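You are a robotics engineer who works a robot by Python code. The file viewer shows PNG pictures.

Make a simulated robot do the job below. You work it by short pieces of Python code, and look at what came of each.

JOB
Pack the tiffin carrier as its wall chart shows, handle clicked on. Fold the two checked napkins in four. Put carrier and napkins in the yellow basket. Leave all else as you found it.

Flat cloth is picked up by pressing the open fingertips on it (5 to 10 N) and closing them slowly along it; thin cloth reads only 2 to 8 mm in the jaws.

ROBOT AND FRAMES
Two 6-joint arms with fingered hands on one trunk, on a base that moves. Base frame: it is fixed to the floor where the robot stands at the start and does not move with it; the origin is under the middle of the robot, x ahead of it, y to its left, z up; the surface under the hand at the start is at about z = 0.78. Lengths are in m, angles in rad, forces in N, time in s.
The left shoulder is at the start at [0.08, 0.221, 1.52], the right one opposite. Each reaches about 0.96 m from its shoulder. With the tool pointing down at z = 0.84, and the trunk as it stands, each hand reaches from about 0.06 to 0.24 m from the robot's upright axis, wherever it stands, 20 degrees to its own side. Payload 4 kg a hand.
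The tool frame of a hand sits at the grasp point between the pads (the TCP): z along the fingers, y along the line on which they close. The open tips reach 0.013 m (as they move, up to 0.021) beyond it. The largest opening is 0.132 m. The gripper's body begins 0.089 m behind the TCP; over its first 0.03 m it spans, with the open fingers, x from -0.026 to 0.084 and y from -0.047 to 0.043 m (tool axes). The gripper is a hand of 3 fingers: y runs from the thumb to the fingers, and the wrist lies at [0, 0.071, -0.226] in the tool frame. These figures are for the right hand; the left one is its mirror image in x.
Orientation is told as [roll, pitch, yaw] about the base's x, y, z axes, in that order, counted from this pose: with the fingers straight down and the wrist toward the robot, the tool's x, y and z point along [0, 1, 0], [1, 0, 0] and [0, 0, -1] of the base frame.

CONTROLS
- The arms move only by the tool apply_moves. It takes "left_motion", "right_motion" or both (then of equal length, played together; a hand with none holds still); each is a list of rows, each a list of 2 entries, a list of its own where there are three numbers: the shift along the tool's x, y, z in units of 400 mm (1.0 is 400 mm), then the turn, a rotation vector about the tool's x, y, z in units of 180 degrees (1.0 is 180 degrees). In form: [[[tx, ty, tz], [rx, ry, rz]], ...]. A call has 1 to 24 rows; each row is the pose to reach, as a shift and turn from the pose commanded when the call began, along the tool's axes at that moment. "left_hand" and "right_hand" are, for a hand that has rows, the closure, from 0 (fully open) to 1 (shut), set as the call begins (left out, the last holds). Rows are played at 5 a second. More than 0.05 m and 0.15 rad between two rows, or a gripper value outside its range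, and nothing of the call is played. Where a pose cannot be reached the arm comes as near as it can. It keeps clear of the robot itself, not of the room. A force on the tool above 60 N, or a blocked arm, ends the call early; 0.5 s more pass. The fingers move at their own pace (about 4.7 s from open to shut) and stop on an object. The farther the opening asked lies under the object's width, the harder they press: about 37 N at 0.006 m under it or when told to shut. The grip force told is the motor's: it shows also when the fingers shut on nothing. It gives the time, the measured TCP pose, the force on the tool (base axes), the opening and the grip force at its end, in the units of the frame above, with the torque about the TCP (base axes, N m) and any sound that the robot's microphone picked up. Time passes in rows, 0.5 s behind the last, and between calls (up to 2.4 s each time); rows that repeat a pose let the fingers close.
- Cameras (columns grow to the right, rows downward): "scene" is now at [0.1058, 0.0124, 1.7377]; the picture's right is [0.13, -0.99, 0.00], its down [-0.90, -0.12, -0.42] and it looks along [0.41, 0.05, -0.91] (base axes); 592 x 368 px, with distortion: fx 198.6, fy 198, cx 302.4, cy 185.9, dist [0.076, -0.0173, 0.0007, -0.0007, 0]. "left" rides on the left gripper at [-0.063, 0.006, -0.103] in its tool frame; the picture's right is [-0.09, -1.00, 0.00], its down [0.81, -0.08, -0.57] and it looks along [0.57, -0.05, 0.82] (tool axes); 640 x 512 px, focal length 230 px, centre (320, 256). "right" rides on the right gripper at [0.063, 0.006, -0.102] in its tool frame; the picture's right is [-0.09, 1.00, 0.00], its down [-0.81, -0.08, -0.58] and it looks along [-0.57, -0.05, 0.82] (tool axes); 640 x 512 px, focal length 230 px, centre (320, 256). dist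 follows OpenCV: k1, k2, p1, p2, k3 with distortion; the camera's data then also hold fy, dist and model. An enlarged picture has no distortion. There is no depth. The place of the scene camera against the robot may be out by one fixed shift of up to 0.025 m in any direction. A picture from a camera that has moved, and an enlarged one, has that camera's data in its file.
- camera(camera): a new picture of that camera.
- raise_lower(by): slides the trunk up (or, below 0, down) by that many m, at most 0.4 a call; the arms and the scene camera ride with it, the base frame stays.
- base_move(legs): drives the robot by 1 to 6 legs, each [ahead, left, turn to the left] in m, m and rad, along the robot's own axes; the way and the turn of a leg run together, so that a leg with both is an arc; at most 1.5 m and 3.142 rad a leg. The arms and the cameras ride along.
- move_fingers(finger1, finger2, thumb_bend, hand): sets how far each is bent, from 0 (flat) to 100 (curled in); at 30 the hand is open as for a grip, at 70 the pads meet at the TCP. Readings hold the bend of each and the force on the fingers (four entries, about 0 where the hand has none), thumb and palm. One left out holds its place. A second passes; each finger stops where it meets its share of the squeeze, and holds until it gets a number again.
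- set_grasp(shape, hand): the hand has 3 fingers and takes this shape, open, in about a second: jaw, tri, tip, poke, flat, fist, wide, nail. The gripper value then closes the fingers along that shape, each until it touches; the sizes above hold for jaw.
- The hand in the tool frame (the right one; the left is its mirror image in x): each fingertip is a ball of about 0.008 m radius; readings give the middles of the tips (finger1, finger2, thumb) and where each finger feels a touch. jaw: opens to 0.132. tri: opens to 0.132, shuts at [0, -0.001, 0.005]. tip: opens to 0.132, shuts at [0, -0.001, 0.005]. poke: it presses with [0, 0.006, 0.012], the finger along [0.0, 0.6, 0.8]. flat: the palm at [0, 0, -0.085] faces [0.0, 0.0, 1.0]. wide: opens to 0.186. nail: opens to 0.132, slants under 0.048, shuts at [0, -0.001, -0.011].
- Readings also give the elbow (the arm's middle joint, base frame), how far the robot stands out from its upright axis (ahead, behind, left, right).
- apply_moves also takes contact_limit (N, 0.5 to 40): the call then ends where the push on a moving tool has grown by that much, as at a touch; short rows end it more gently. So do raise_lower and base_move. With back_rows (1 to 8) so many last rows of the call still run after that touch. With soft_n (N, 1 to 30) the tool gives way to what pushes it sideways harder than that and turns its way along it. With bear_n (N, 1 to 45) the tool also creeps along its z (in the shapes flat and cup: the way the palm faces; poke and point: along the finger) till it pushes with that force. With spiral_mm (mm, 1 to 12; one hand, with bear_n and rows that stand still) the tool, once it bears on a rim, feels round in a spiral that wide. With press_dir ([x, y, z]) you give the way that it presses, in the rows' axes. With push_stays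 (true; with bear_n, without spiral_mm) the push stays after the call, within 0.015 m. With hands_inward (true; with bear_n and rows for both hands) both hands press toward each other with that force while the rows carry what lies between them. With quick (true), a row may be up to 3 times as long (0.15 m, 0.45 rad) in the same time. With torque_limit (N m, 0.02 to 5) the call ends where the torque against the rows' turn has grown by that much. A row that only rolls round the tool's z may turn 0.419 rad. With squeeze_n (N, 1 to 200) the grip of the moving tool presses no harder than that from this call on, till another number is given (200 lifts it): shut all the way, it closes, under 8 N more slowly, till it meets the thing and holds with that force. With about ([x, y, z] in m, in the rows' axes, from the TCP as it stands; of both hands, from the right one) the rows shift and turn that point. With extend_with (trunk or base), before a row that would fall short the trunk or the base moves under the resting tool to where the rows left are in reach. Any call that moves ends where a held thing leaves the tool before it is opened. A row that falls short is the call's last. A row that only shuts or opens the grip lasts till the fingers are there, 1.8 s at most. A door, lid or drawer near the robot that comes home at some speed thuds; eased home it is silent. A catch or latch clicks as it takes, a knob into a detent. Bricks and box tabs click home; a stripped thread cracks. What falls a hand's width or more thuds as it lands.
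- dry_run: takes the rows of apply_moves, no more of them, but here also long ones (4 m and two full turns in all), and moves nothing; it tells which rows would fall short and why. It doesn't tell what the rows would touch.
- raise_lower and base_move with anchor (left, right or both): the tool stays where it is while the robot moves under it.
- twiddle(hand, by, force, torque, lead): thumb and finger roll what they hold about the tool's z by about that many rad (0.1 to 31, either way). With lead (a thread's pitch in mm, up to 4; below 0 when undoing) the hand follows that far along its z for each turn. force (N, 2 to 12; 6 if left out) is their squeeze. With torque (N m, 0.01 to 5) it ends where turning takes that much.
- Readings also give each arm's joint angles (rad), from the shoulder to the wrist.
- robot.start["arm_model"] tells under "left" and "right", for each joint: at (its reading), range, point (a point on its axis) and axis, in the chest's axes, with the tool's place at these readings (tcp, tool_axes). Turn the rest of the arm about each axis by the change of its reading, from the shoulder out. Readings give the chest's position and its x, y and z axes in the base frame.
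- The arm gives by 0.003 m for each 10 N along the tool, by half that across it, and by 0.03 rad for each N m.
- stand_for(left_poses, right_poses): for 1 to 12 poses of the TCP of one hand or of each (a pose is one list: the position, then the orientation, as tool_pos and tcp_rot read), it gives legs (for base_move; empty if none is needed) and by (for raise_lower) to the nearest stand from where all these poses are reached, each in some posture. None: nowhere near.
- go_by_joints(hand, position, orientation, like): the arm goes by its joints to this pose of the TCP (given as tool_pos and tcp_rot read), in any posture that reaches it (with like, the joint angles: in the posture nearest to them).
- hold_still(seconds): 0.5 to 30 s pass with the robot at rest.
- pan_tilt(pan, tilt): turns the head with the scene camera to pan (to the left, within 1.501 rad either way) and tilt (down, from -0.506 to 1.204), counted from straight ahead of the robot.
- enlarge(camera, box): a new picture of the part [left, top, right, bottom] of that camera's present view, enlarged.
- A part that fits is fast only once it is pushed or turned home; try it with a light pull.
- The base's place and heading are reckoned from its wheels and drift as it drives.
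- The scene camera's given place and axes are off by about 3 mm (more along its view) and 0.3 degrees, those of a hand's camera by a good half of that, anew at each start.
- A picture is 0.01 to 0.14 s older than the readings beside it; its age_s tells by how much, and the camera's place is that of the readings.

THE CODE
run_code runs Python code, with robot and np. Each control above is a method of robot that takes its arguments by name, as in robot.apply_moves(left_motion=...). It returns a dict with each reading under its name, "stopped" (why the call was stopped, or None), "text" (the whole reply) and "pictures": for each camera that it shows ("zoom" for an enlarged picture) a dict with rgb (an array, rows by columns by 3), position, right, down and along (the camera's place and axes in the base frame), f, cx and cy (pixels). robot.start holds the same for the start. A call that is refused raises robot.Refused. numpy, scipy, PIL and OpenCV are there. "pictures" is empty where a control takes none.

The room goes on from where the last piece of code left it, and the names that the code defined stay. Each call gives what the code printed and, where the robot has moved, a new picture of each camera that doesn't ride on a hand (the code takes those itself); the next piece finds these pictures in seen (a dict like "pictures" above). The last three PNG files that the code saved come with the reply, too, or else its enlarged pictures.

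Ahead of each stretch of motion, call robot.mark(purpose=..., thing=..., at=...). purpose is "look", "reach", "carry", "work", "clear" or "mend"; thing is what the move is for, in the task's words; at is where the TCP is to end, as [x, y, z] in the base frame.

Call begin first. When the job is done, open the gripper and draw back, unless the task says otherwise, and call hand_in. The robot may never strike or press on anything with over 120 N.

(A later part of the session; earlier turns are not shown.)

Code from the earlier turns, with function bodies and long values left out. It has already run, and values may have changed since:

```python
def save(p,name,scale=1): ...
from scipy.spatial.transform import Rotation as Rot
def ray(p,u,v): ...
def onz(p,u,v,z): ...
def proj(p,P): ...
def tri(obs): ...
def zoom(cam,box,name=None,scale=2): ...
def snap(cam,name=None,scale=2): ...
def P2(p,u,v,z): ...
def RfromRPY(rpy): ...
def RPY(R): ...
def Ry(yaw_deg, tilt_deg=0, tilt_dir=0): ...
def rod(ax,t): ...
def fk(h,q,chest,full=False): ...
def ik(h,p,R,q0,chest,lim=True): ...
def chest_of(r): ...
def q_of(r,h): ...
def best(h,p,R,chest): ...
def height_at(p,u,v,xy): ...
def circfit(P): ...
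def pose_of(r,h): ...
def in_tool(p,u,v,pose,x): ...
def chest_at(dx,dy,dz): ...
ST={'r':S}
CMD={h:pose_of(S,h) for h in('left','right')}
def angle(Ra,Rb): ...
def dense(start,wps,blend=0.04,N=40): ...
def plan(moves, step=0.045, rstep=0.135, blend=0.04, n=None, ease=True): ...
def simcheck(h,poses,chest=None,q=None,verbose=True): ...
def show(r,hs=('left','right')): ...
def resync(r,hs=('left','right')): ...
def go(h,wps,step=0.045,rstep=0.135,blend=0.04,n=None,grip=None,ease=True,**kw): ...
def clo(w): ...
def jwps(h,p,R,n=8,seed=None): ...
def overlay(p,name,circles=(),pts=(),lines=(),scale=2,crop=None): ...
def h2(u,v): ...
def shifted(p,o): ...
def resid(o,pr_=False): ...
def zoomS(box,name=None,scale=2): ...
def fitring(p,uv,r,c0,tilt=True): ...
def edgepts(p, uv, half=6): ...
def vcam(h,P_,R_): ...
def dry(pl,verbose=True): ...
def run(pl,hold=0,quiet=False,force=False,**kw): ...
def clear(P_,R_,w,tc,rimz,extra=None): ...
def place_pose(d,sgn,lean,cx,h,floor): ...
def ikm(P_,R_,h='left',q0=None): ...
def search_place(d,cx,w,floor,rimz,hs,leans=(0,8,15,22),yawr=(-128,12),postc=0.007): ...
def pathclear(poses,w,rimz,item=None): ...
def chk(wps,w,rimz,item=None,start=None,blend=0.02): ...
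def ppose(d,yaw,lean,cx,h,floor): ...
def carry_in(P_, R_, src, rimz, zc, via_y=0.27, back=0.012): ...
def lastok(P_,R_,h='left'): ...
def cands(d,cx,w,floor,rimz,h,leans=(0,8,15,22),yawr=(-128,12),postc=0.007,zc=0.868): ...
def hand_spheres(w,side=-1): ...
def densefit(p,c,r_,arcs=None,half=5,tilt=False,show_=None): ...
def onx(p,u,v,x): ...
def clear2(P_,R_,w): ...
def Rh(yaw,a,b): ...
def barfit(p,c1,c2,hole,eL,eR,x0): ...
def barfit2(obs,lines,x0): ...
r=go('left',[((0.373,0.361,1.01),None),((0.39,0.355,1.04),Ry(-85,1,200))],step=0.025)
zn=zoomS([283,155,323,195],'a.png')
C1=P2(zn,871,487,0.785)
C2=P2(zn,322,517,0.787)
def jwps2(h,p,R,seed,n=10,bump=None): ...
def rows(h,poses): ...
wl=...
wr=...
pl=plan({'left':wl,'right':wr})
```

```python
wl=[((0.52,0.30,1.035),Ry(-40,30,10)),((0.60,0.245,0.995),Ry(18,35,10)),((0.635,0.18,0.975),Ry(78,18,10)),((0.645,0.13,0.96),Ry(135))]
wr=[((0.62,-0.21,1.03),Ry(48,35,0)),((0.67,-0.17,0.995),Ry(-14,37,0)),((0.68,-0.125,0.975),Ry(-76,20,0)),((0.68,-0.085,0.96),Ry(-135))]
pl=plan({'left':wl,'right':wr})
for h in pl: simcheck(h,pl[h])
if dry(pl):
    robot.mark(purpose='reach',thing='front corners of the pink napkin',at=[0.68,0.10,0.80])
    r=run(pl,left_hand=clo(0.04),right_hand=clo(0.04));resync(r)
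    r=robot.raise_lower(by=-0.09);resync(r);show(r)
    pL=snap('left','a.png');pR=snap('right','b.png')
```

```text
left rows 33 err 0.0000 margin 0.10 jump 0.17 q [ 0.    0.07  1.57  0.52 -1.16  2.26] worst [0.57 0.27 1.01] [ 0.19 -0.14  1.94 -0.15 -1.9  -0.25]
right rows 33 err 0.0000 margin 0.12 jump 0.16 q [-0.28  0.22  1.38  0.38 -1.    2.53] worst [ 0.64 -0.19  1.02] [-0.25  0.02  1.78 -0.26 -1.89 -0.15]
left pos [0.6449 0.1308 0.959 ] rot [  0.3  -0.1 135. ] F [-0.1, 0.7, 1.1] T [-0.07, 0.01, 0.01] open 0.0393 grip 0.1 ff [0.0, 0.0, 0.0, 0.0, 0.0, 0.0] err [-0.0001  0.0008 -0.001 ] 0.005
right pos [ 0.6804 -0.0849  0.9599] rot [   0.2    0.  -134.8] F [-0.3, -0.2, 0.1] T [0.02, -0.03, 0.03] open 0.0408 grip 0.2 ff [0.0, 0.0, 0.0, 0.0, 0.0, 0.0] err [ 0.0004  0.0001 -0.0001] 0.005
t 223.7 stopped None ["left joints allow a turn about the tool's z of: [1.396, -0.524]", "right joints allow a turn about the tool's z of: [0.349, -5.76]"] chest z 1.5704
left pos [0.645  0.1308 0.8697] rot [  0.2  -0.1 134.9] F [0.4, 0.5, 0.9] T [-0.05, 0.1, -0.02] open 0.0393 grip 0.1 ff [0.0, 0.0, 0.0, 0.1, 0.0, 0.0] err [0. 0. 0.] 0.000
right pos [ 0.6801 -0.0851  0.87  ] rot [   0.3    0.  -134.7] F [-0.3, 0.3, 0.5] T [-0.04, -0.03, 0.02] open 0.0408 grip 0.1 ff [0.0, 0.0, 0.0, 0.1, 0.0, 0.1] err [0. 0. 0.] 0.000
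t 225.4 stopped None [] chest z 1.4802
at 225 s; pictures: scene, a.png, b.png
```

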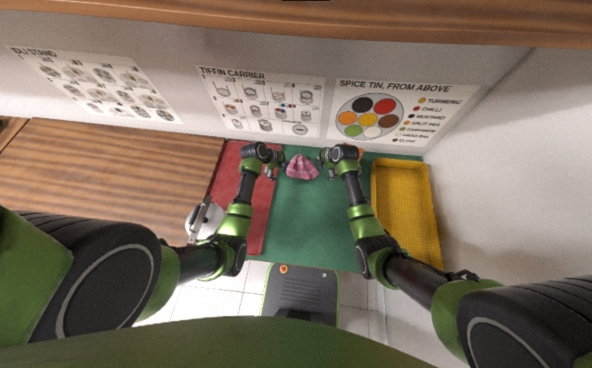

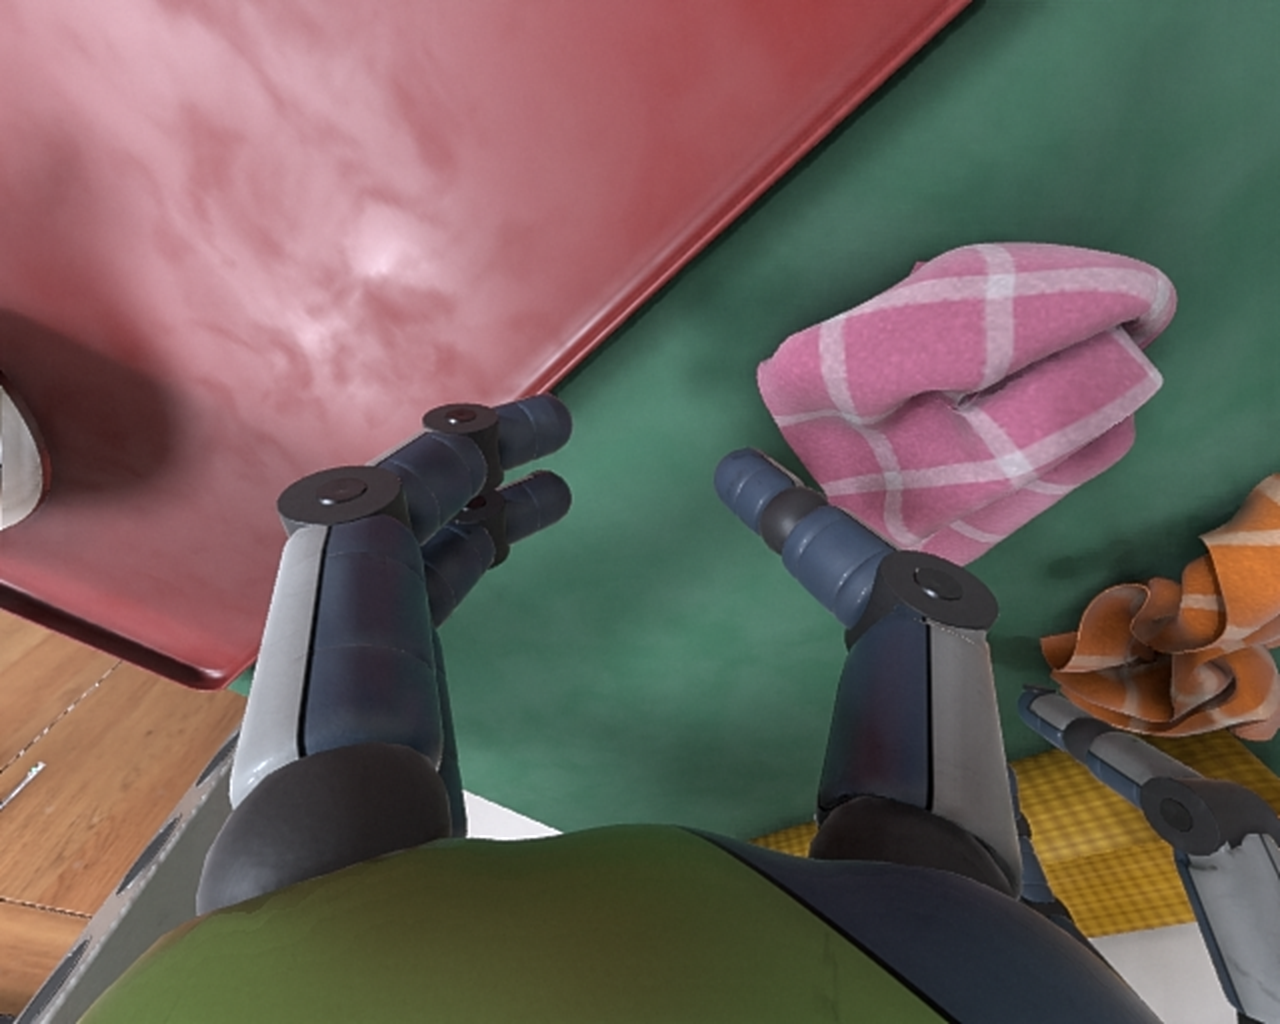

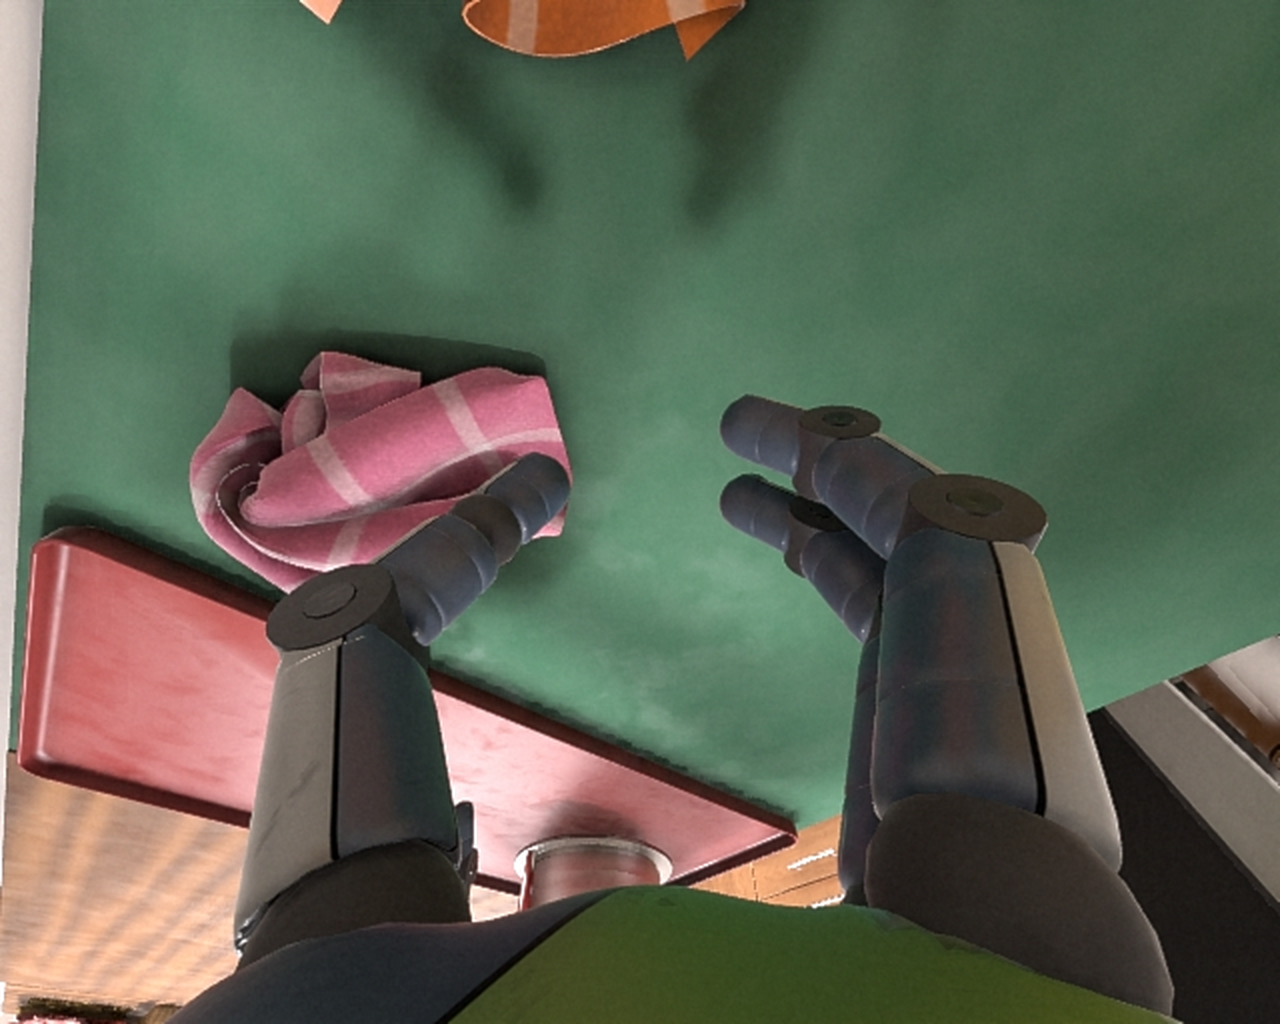

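```python
pL=snap('left','a.png',scale=2)
pR=snap('right','b.png',scale=2)
pS=snap('scene','c.png',scale=2)
show(ST['r'],['left','right'])
```

```text
left pos [0.645  0.1308 0.8697] rot [  0.2  -0.1 134.9] F [0.4, 0.5, 0.9] T [-0.05, 0.1, -0.02] open 0.0393 grip 0.1 ff [0.0, 0.0, 0.0, 0.1, 0.0, 0.0] err [0. 0. 0.] 0.000
right pos [ 0.6801 -0.0851  0.87  ] rot [   0.3    0.  -134.7] F [-0.3, 0.3, 0.5] T [-0.04, -0.03, 0.02] open 0.0408 grip 0.1 ff [0.0, 0.0, 0.0, 0.1, 0.0, 0.1] err [0. 0. 0.] 0.000
t 225.4 stopped None [] chest z 1.4802
at 225 s; pictures: a.png, b.png, c.png
```

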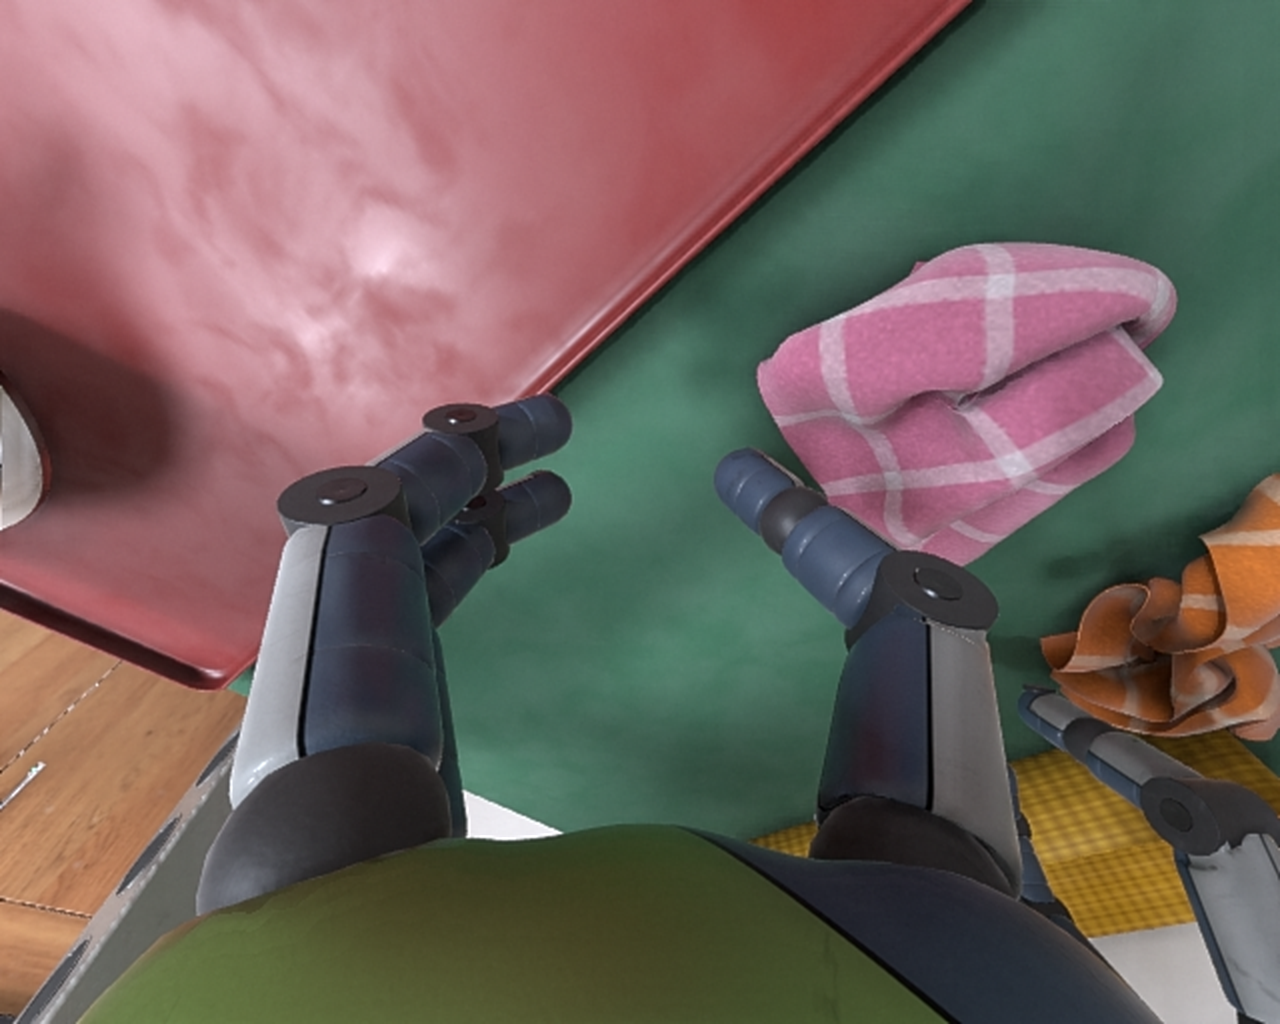

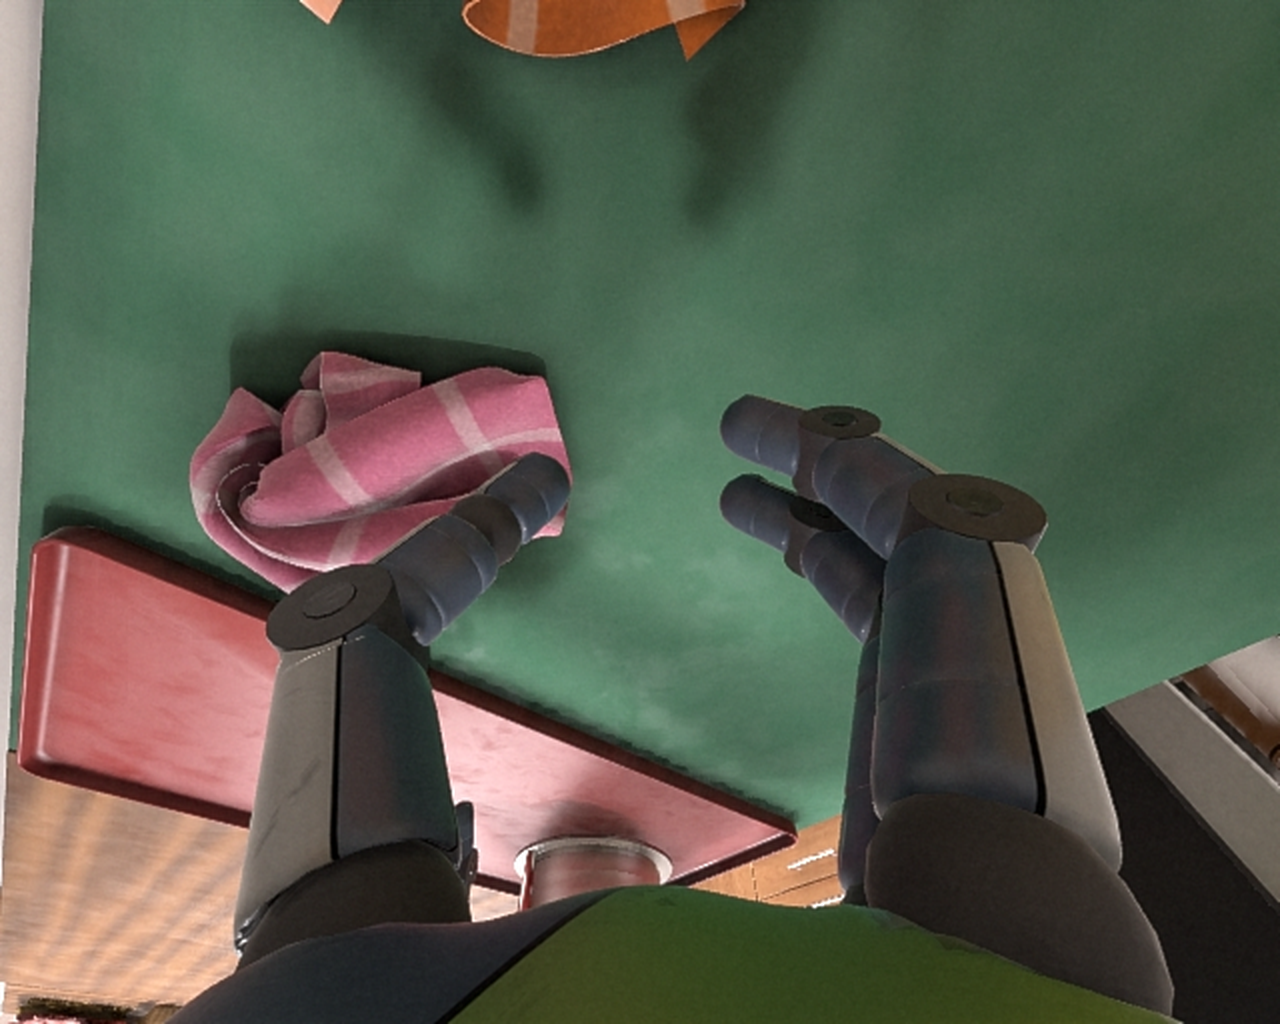

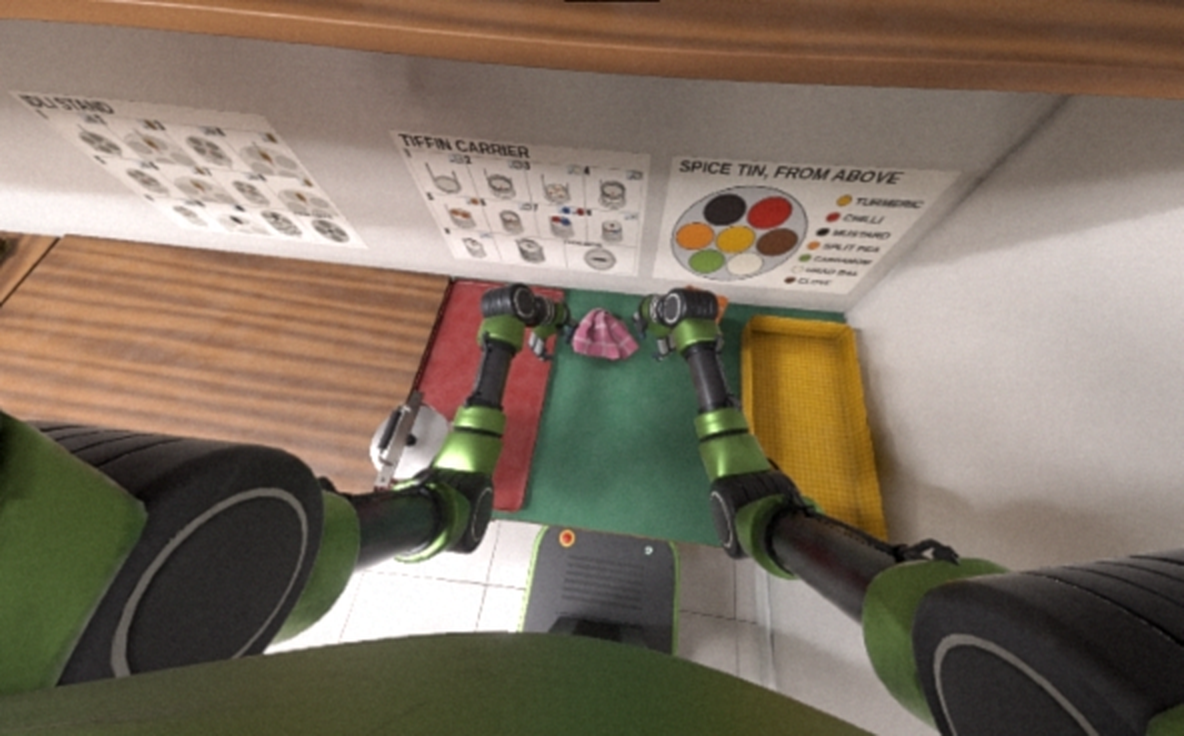

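```python
zL=zoom('left',(360,100,610,300),'a.png',scale=2)
zR=zoom('right',(80,150,305,330),'b.png',scale=2)
zS=zoomS((265,140,340,190),'c.png',scale=2)
print(zL['rgb'].shape,zR['rgb'].shape,zS['rgb'].shape)
for p in (pL,pR,zS): print(np.round(p['position'],3))
```

```text
(512, 640, 3) (512, 640, 3) (373, 592, 3)
[0.686 0.179 0.972]
[ 0.72  -0.133  0.973]
[ 0.219 -0.039  1.686]
at 225 s; pictures: a.png, b.png, c.png
```

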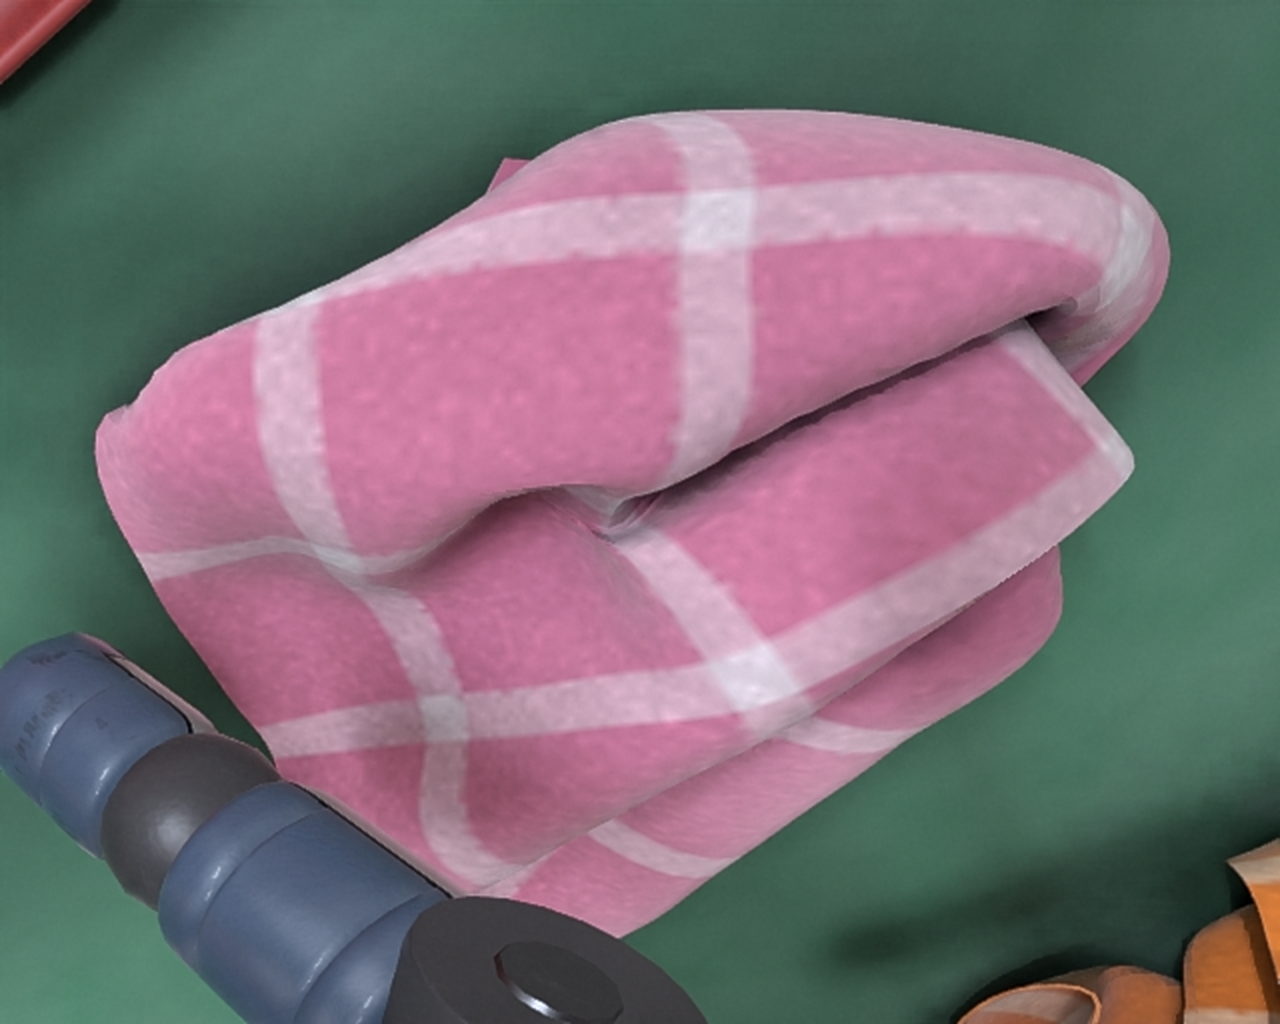

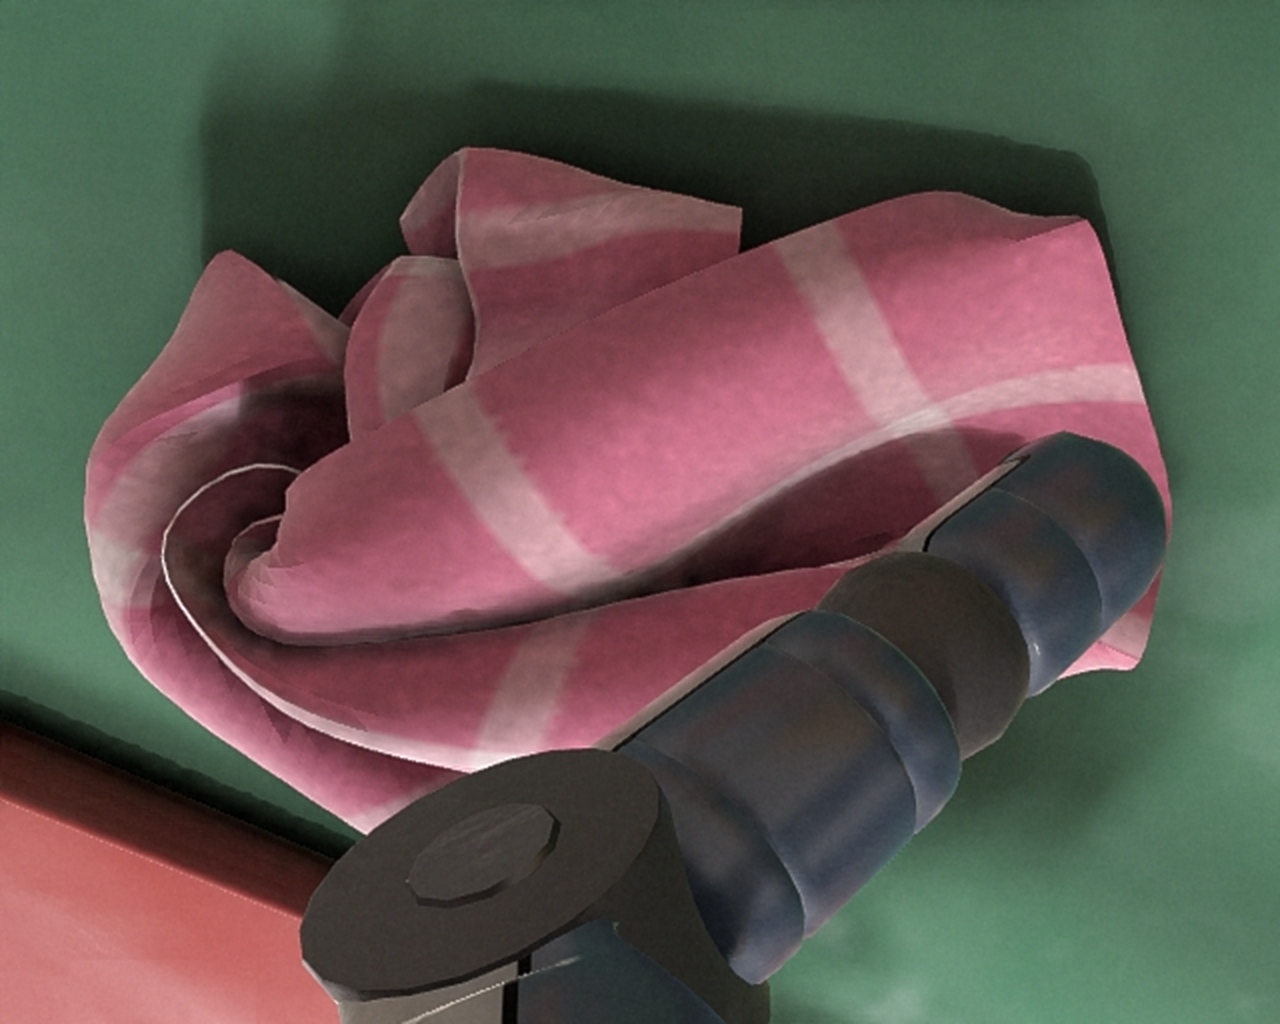

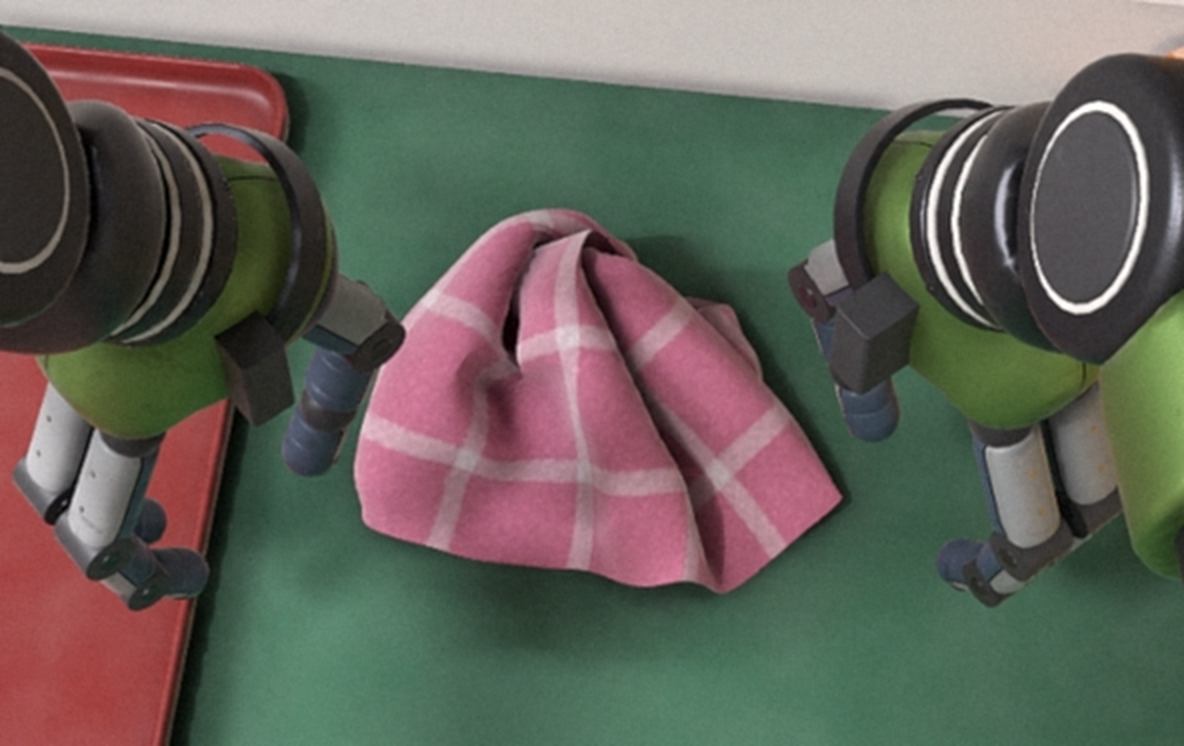

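```python
def T(*obs):
    X,res=tri([(p,*h2(u,v)) for p,u,v in obs]); return X.round(4),res
print('A',T((zS,467,458),(zL,345,560)))
print('B',T((zS,585,475),(zL,442,718)))
print('E',T((zS,570,338),(zL,755,690)))
print('D',T((zS,718,470),(zR,920,410)))
print('C1',T((zS,843,497),(zR,1088,220)))
print('C1e',T((zS,775,555),(zR,1140,383)))
print('C1s',T((zS,778,413),(zR,805,232)))
print('C2',T((zS,365,525),(zL,100,425)))
print('C2e',T((zS,440,548),(zL,143,565)))
print('C2s',T((zS,362,428),(zL,285,310)))
print('e2',T((zS,580,568),(zL,272,740)))
print('F',T((zS,432,298),(zL,715,220)))
print('C4',P2(zL,503,160,0.783),'C3',P2(zR,742,208,0.79))
```

```text
A (array([0.7024, 0.0678, 0.8029]), [0.0003, 0.0003])
B (array([0.7031, 0.0274, 0.7992]), [0.0004, 0.0004])
E (array([0.7338, 0.0365, 0.8353]), [0.0009, 0.0009])
D (array([ 0.7151, -0.0182,  0.7901]), [0.0014, 0.0014])
C1 (array([ 0.7109, -0.0612,  0.7909]), [0.0003, 0.0003])
C1e (array([ 0.6898, -0.0407,  0.7823]), [0.0006, 0.0006])
C1s (array([ 0.7402, -0.0354,  0.7927]), [0.0001, 0.0001])
C2 (array([0.6838, 0.1012, 0.7815]), [0.0001, 0.0001])
C2e (array([0.6775, 0.0747, 0.7815]), [0.0009, 0.0009])
C2s (array([0.7121, 0.1057, 0.7986]), [0.0001, 0.0001])
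e2 (array([0.6778, 0.0258, 0.7791]), [0.0004, 0.0004])
F (array([0.756 , 0.0879, 0.814 ]), [0.0012, 0.0012])
C4 [0.7475 0.0979 0.783 ] C3 [ 0.749  -0.0313  0.79  ]
at 225 s; pictures: none, as the robot has not moved
```

```python
robot.mark(purpose='reach',thing='pink checked napkin, right front corner',at=[0.718,-0.027,0.794])
R=Ry(-125)
r=go('right',[((0.714,-0.033,0.835),R),((0.718,-0.027,0.800),R)],step=0.03,blend=0.025,grip=clo(0.031))
print(r['text'][:1500])
pR=snap('right','b.png',scale=2)
zS=zoomS((265,140,340,190),'c.png',scale=2)
```

```text
right pos [ 0.718  -0.0266  0.8002] rot [  -0.1    0.1 -125.6] F [-0.4, -0.1, 0.3] T [0.01, -0.04, 0.03] open 0.0307 grip 0.0 ff [0.1, 0.1, 0.1, 0.0, 0.1, 0.1] err [0.     0.0004 0.0002] 0.011
t 227.6 stopped None ["right joints allow a turn about the tool's z of: [0.349, -0.698]"] chest z 1.4802
time_s: 227.6
left_tool_pos: [0.6452, 0.1311, 0.8691]
left_tcp_rot: [0.005, -0.002, 2.354]
left_force: [0.6, 0.3, 1.1]
left_torque: [-0.01, 0.13, -0.01]
left_opening: 0.0393
left_grasp_force: 0.0
left_shape: jaw
left_bend: [58.0, 58.0, 58.0]
left_finger forces: [0.0, 0.0, 0.0, 0.0, 0.1, 0.1]
left_fingertips: [[-0.0114, 0.0286, 0.0052], [0.0124, 0.0289, 0.0048], [0.0001, -0.0289, 0.0036]]
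left_joint angles: [0.002, 0.061, 0.0, 1.585, 0.52, -1.168, 2.265]
left_elbow: [0.25, 0.18, 1.108]
right_tool_pos: [0.718, -0.0266, 0.8002]
right_tcp_rot: [-0.002, 0.002, -2.192]
right_force: [-0.4, -0.1, 0.3]
right_torque: [0.01, -0.04, 0.03]
right_opening: 0.0307
right_grasp_force: 0.0
right_shape: jaw
right_bend: [61.0, 61.0, 61.0]
right_finger forces: [0.1, 0.1, 0.1, 0.0, 0.1, 0.1]
right_fingertips: [[0.0121, 0.0229, 0.005], [-0.0121, 0.0231, 0.0045], [0.0009, -0.0238, 0.0034]]
right_joint angles: [-0.347, 0.456, 0.0, 0.829, 0.56, -0.759, 2.231]
right_elbow: [0.376, -0.193, 1.16]
right joints allow a turn about the tool's z of: [0.349, -0.698]
trunk travel left (down, up): [-0.733, 0.107]
robot x, y, heading: [0.1058, -0.0437, 0.0]
stands out: [0.68, 0.29, 0.29, 0.31]
chest position: [0.1128, -0.0399, 1.4802]
chest axes: [[1.0, 0.0003, -0.0025], [-0.0003, 1.0, -0.0005], [0.0025, 0.0005, 1.0]]
head pan, tilt: [0.131, 1.136]
at 228 s; pictures: scene, b.png, c.png
```

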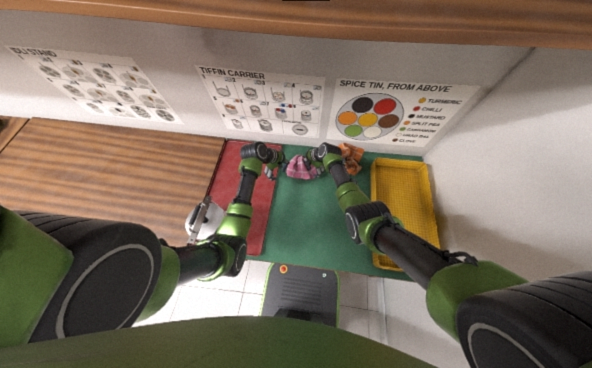

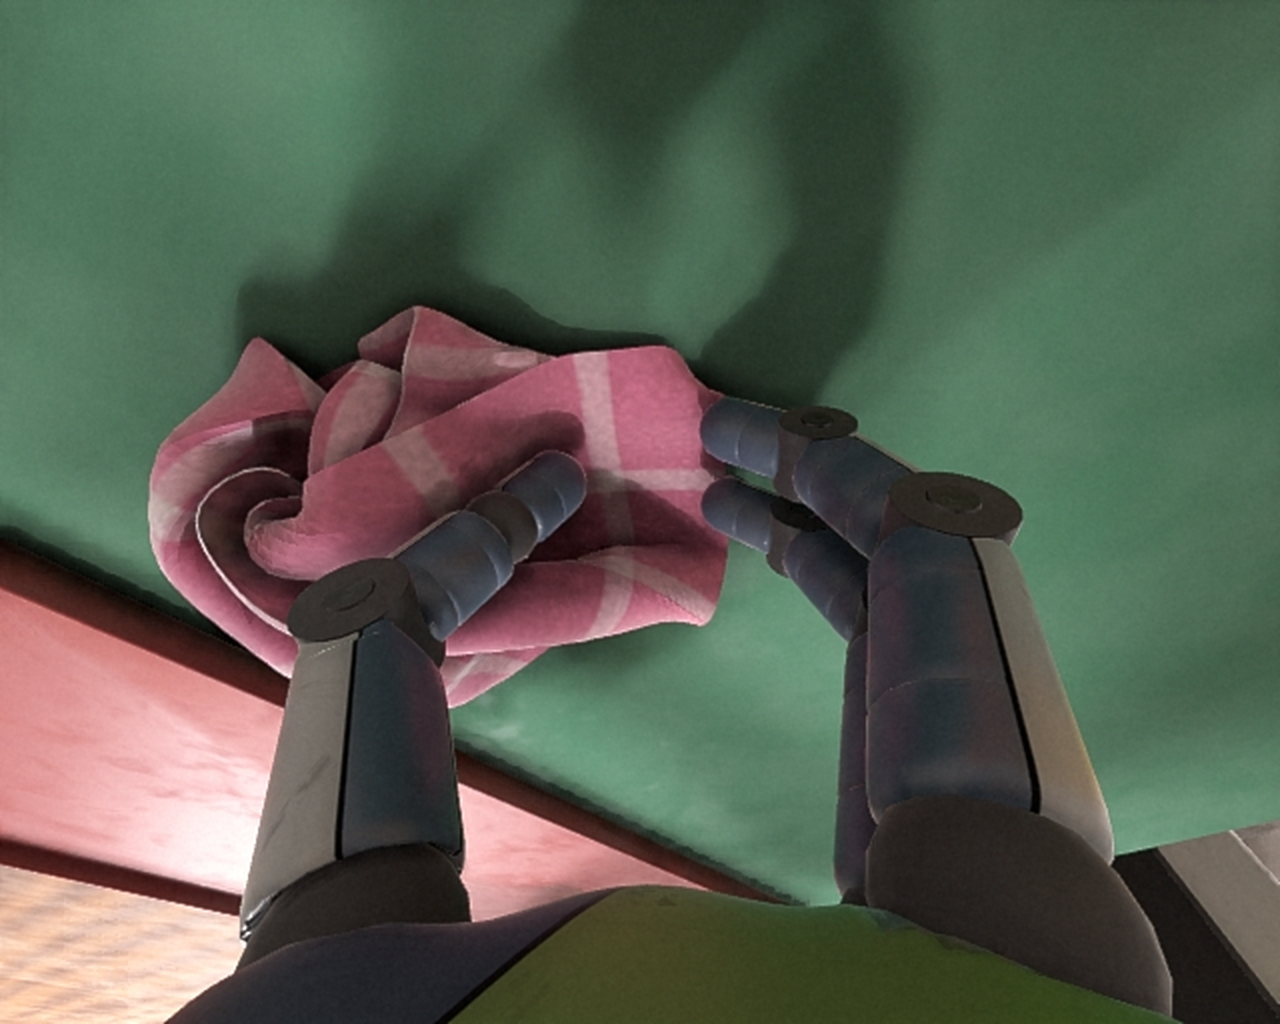

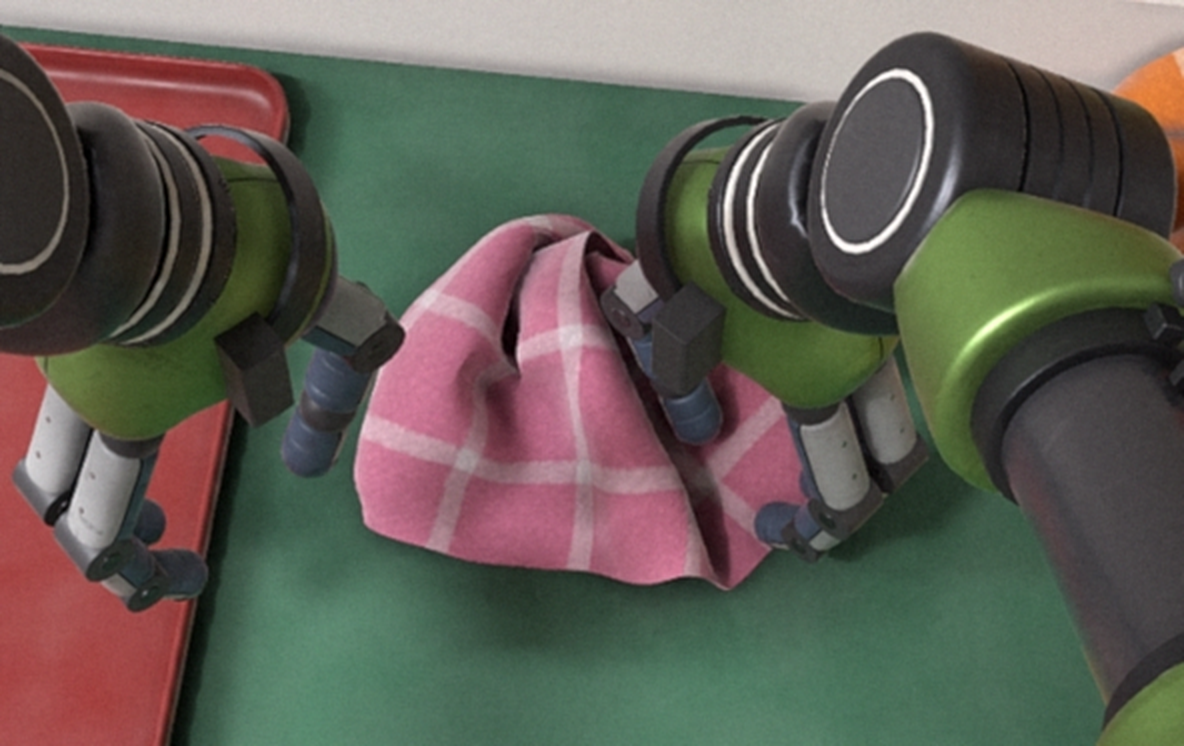

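```python
robot.mark(purpose='reach',thing='pinch the pink napkin corner',at=[0.718,-0.027,0.793])
R=Ry(-125)
r=run({'right':[(np.array([0.718,-0.027,0.796]),R)]},hold=3,bear_n=8)
print(r['right_touch'] if 'right_touch' in r else None)
r=run({'right':[CMD['right']]},hold=7,bear_n=8,right_hand=1.0,squeeze_n=15)
print(r['right_fingertips'],r.get('right_touch'))
pR=snap('right','b.png',scale=2)
zS=zoomS((265,140,340,190),'c.png',scale=2)
```

```text
right pos [ 0.7192 -0.0261  0.7948] rot [  -0.1   -0.1 -125.3] F [-3.3, -1.0, 10.5] T [-0.08, 0.03, -0.07] open 0.0302 grip 0.1 ff [0.0, 0.0, 0.0, 0.0, 0.1, 0.0] err [ 0.0012  0.0009 -0.0012] 0.006
t 229.1 stopped None ["right joints allow a turn about the tool's z of: [0.349, -0.524]"] chest z 1.4802
None
right pos [ 0.7197 -0.0261  0.7946] rot [  -0.1    0.1 -125.1] F [-0.4, -0.3, 4.6] T [-0.02, 0.01, 0.03] open 0.0013 grip 0.0 ff [0.0, 0.0, 0.1, 0.0, 0.1, 0.1] err [ 0.0005  0.     -0.0002] 0.006
t 230.9 stopped stopped in row 1 (right hand): the held thing left the tool; the commanded pose is now the measured one ["right joints allow a turn about the tool's z of: [0.349, -0.524]", 'stopped in row 1 (right hand): the held thing left the tool; the commanded pose is now the measured one'] chest z 1.4802
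[[0.0123, 0.0112, 0.0052], [-0.0115, 0.0102, 0.0052], [-0.0006, -0.0058, 0.004]] None
at 231 s; pictures: scene, b.png, c.png
```

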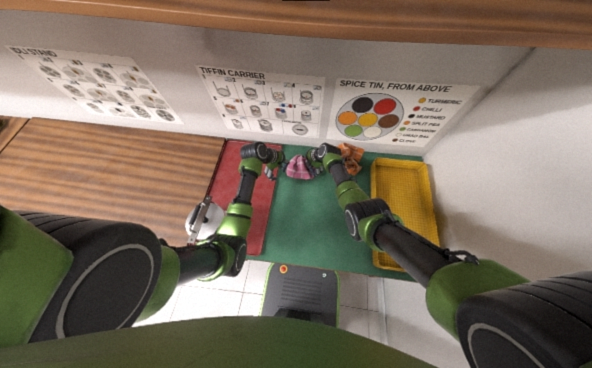

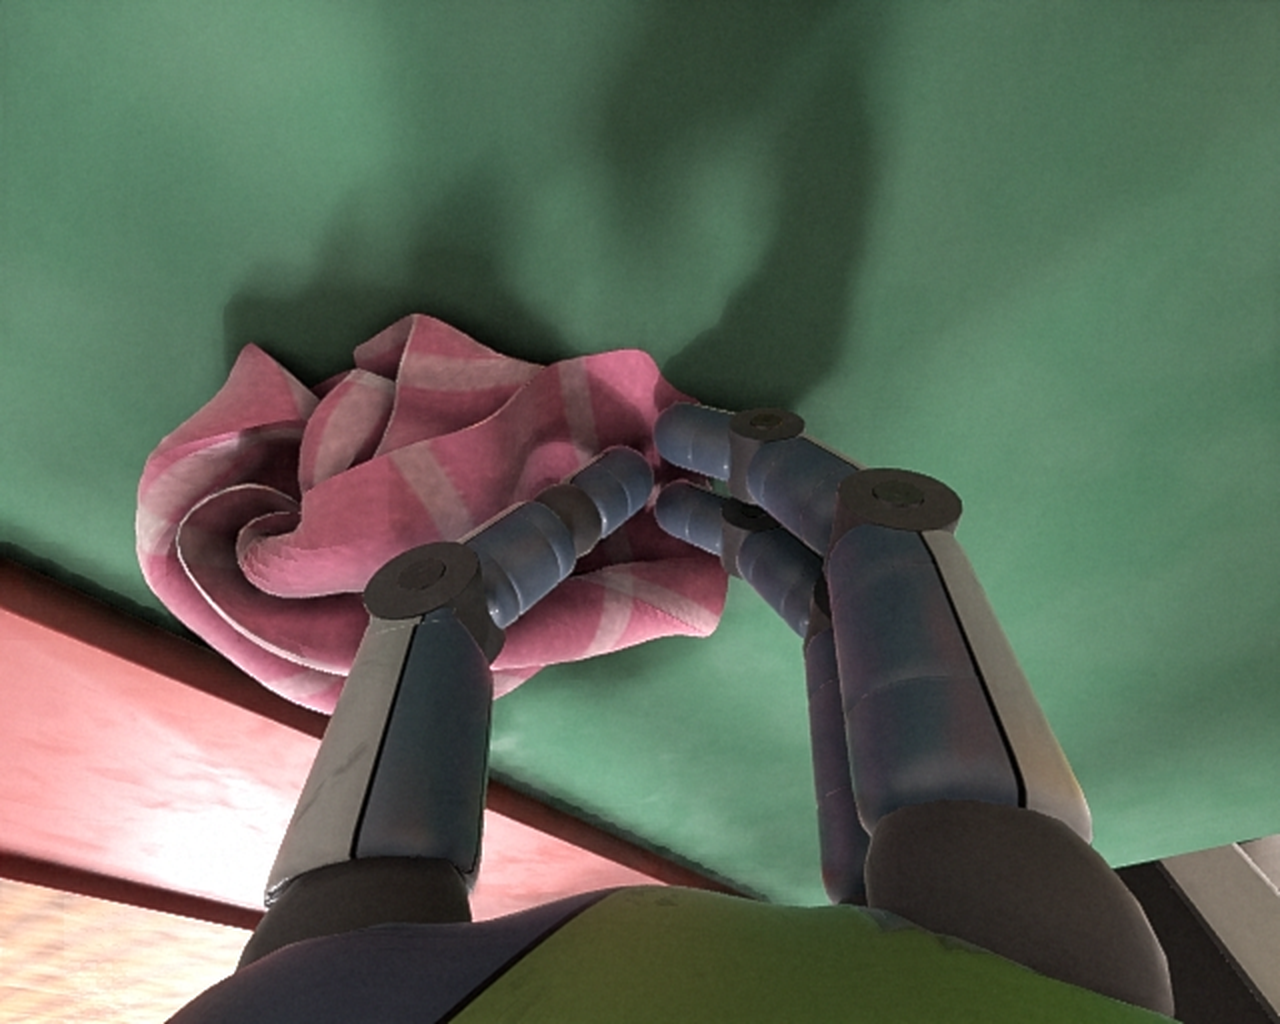

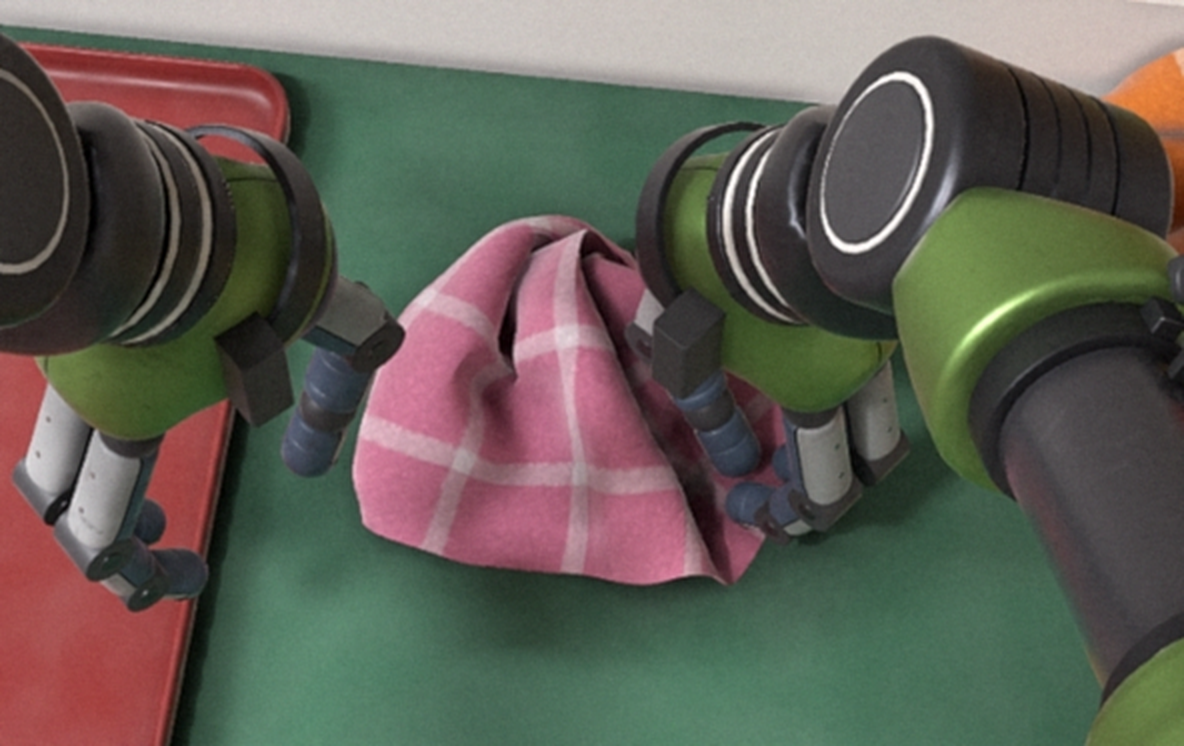

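```python
robot.mark(purpose='mend',thing='draw the pink napkin corner clear for a new pinch',at=[0.700,-0.058,0.794])
R=Ry(-125)
p0=CMD['right'][0].copy()
pl=plan({'right':[((0.700,-0.058,p0[2]-0.001),R)]},step=0.006)
r=run(pl,hold=2,bear_n=6,right_hand=clo(0.044))
print(r['right_fingertips'])
pR=snap('right','b.png',scale=2)
zS=zoomS((265,140,340,190),'c.png',scale=2)
```

```text
right pos [ 0.7009 -0.0571  0.7944] rot [   0.     0.3 -125.1] F [1.8, 3.4, 5.3] T [0.07, -0.08, 0.04] open 0.0434 grip 0.0 ff [0.0, 0.3, 0.0, 0.0, 0.1, 0.0] err [0.0009 0.0009 0.0008] 0.005
t 233.3 stopped None ["right joints allow a turn about the tool's z of: [0.524, -0.873]"] chest z 1.4802
[[0.0126, 0.0294, 0.0049], [-0.0123, 0.0297, 0.0049], [0.0004, -0.0301, 0.0038]]
at 233 s; pictures: scene, b.png, c.png
```

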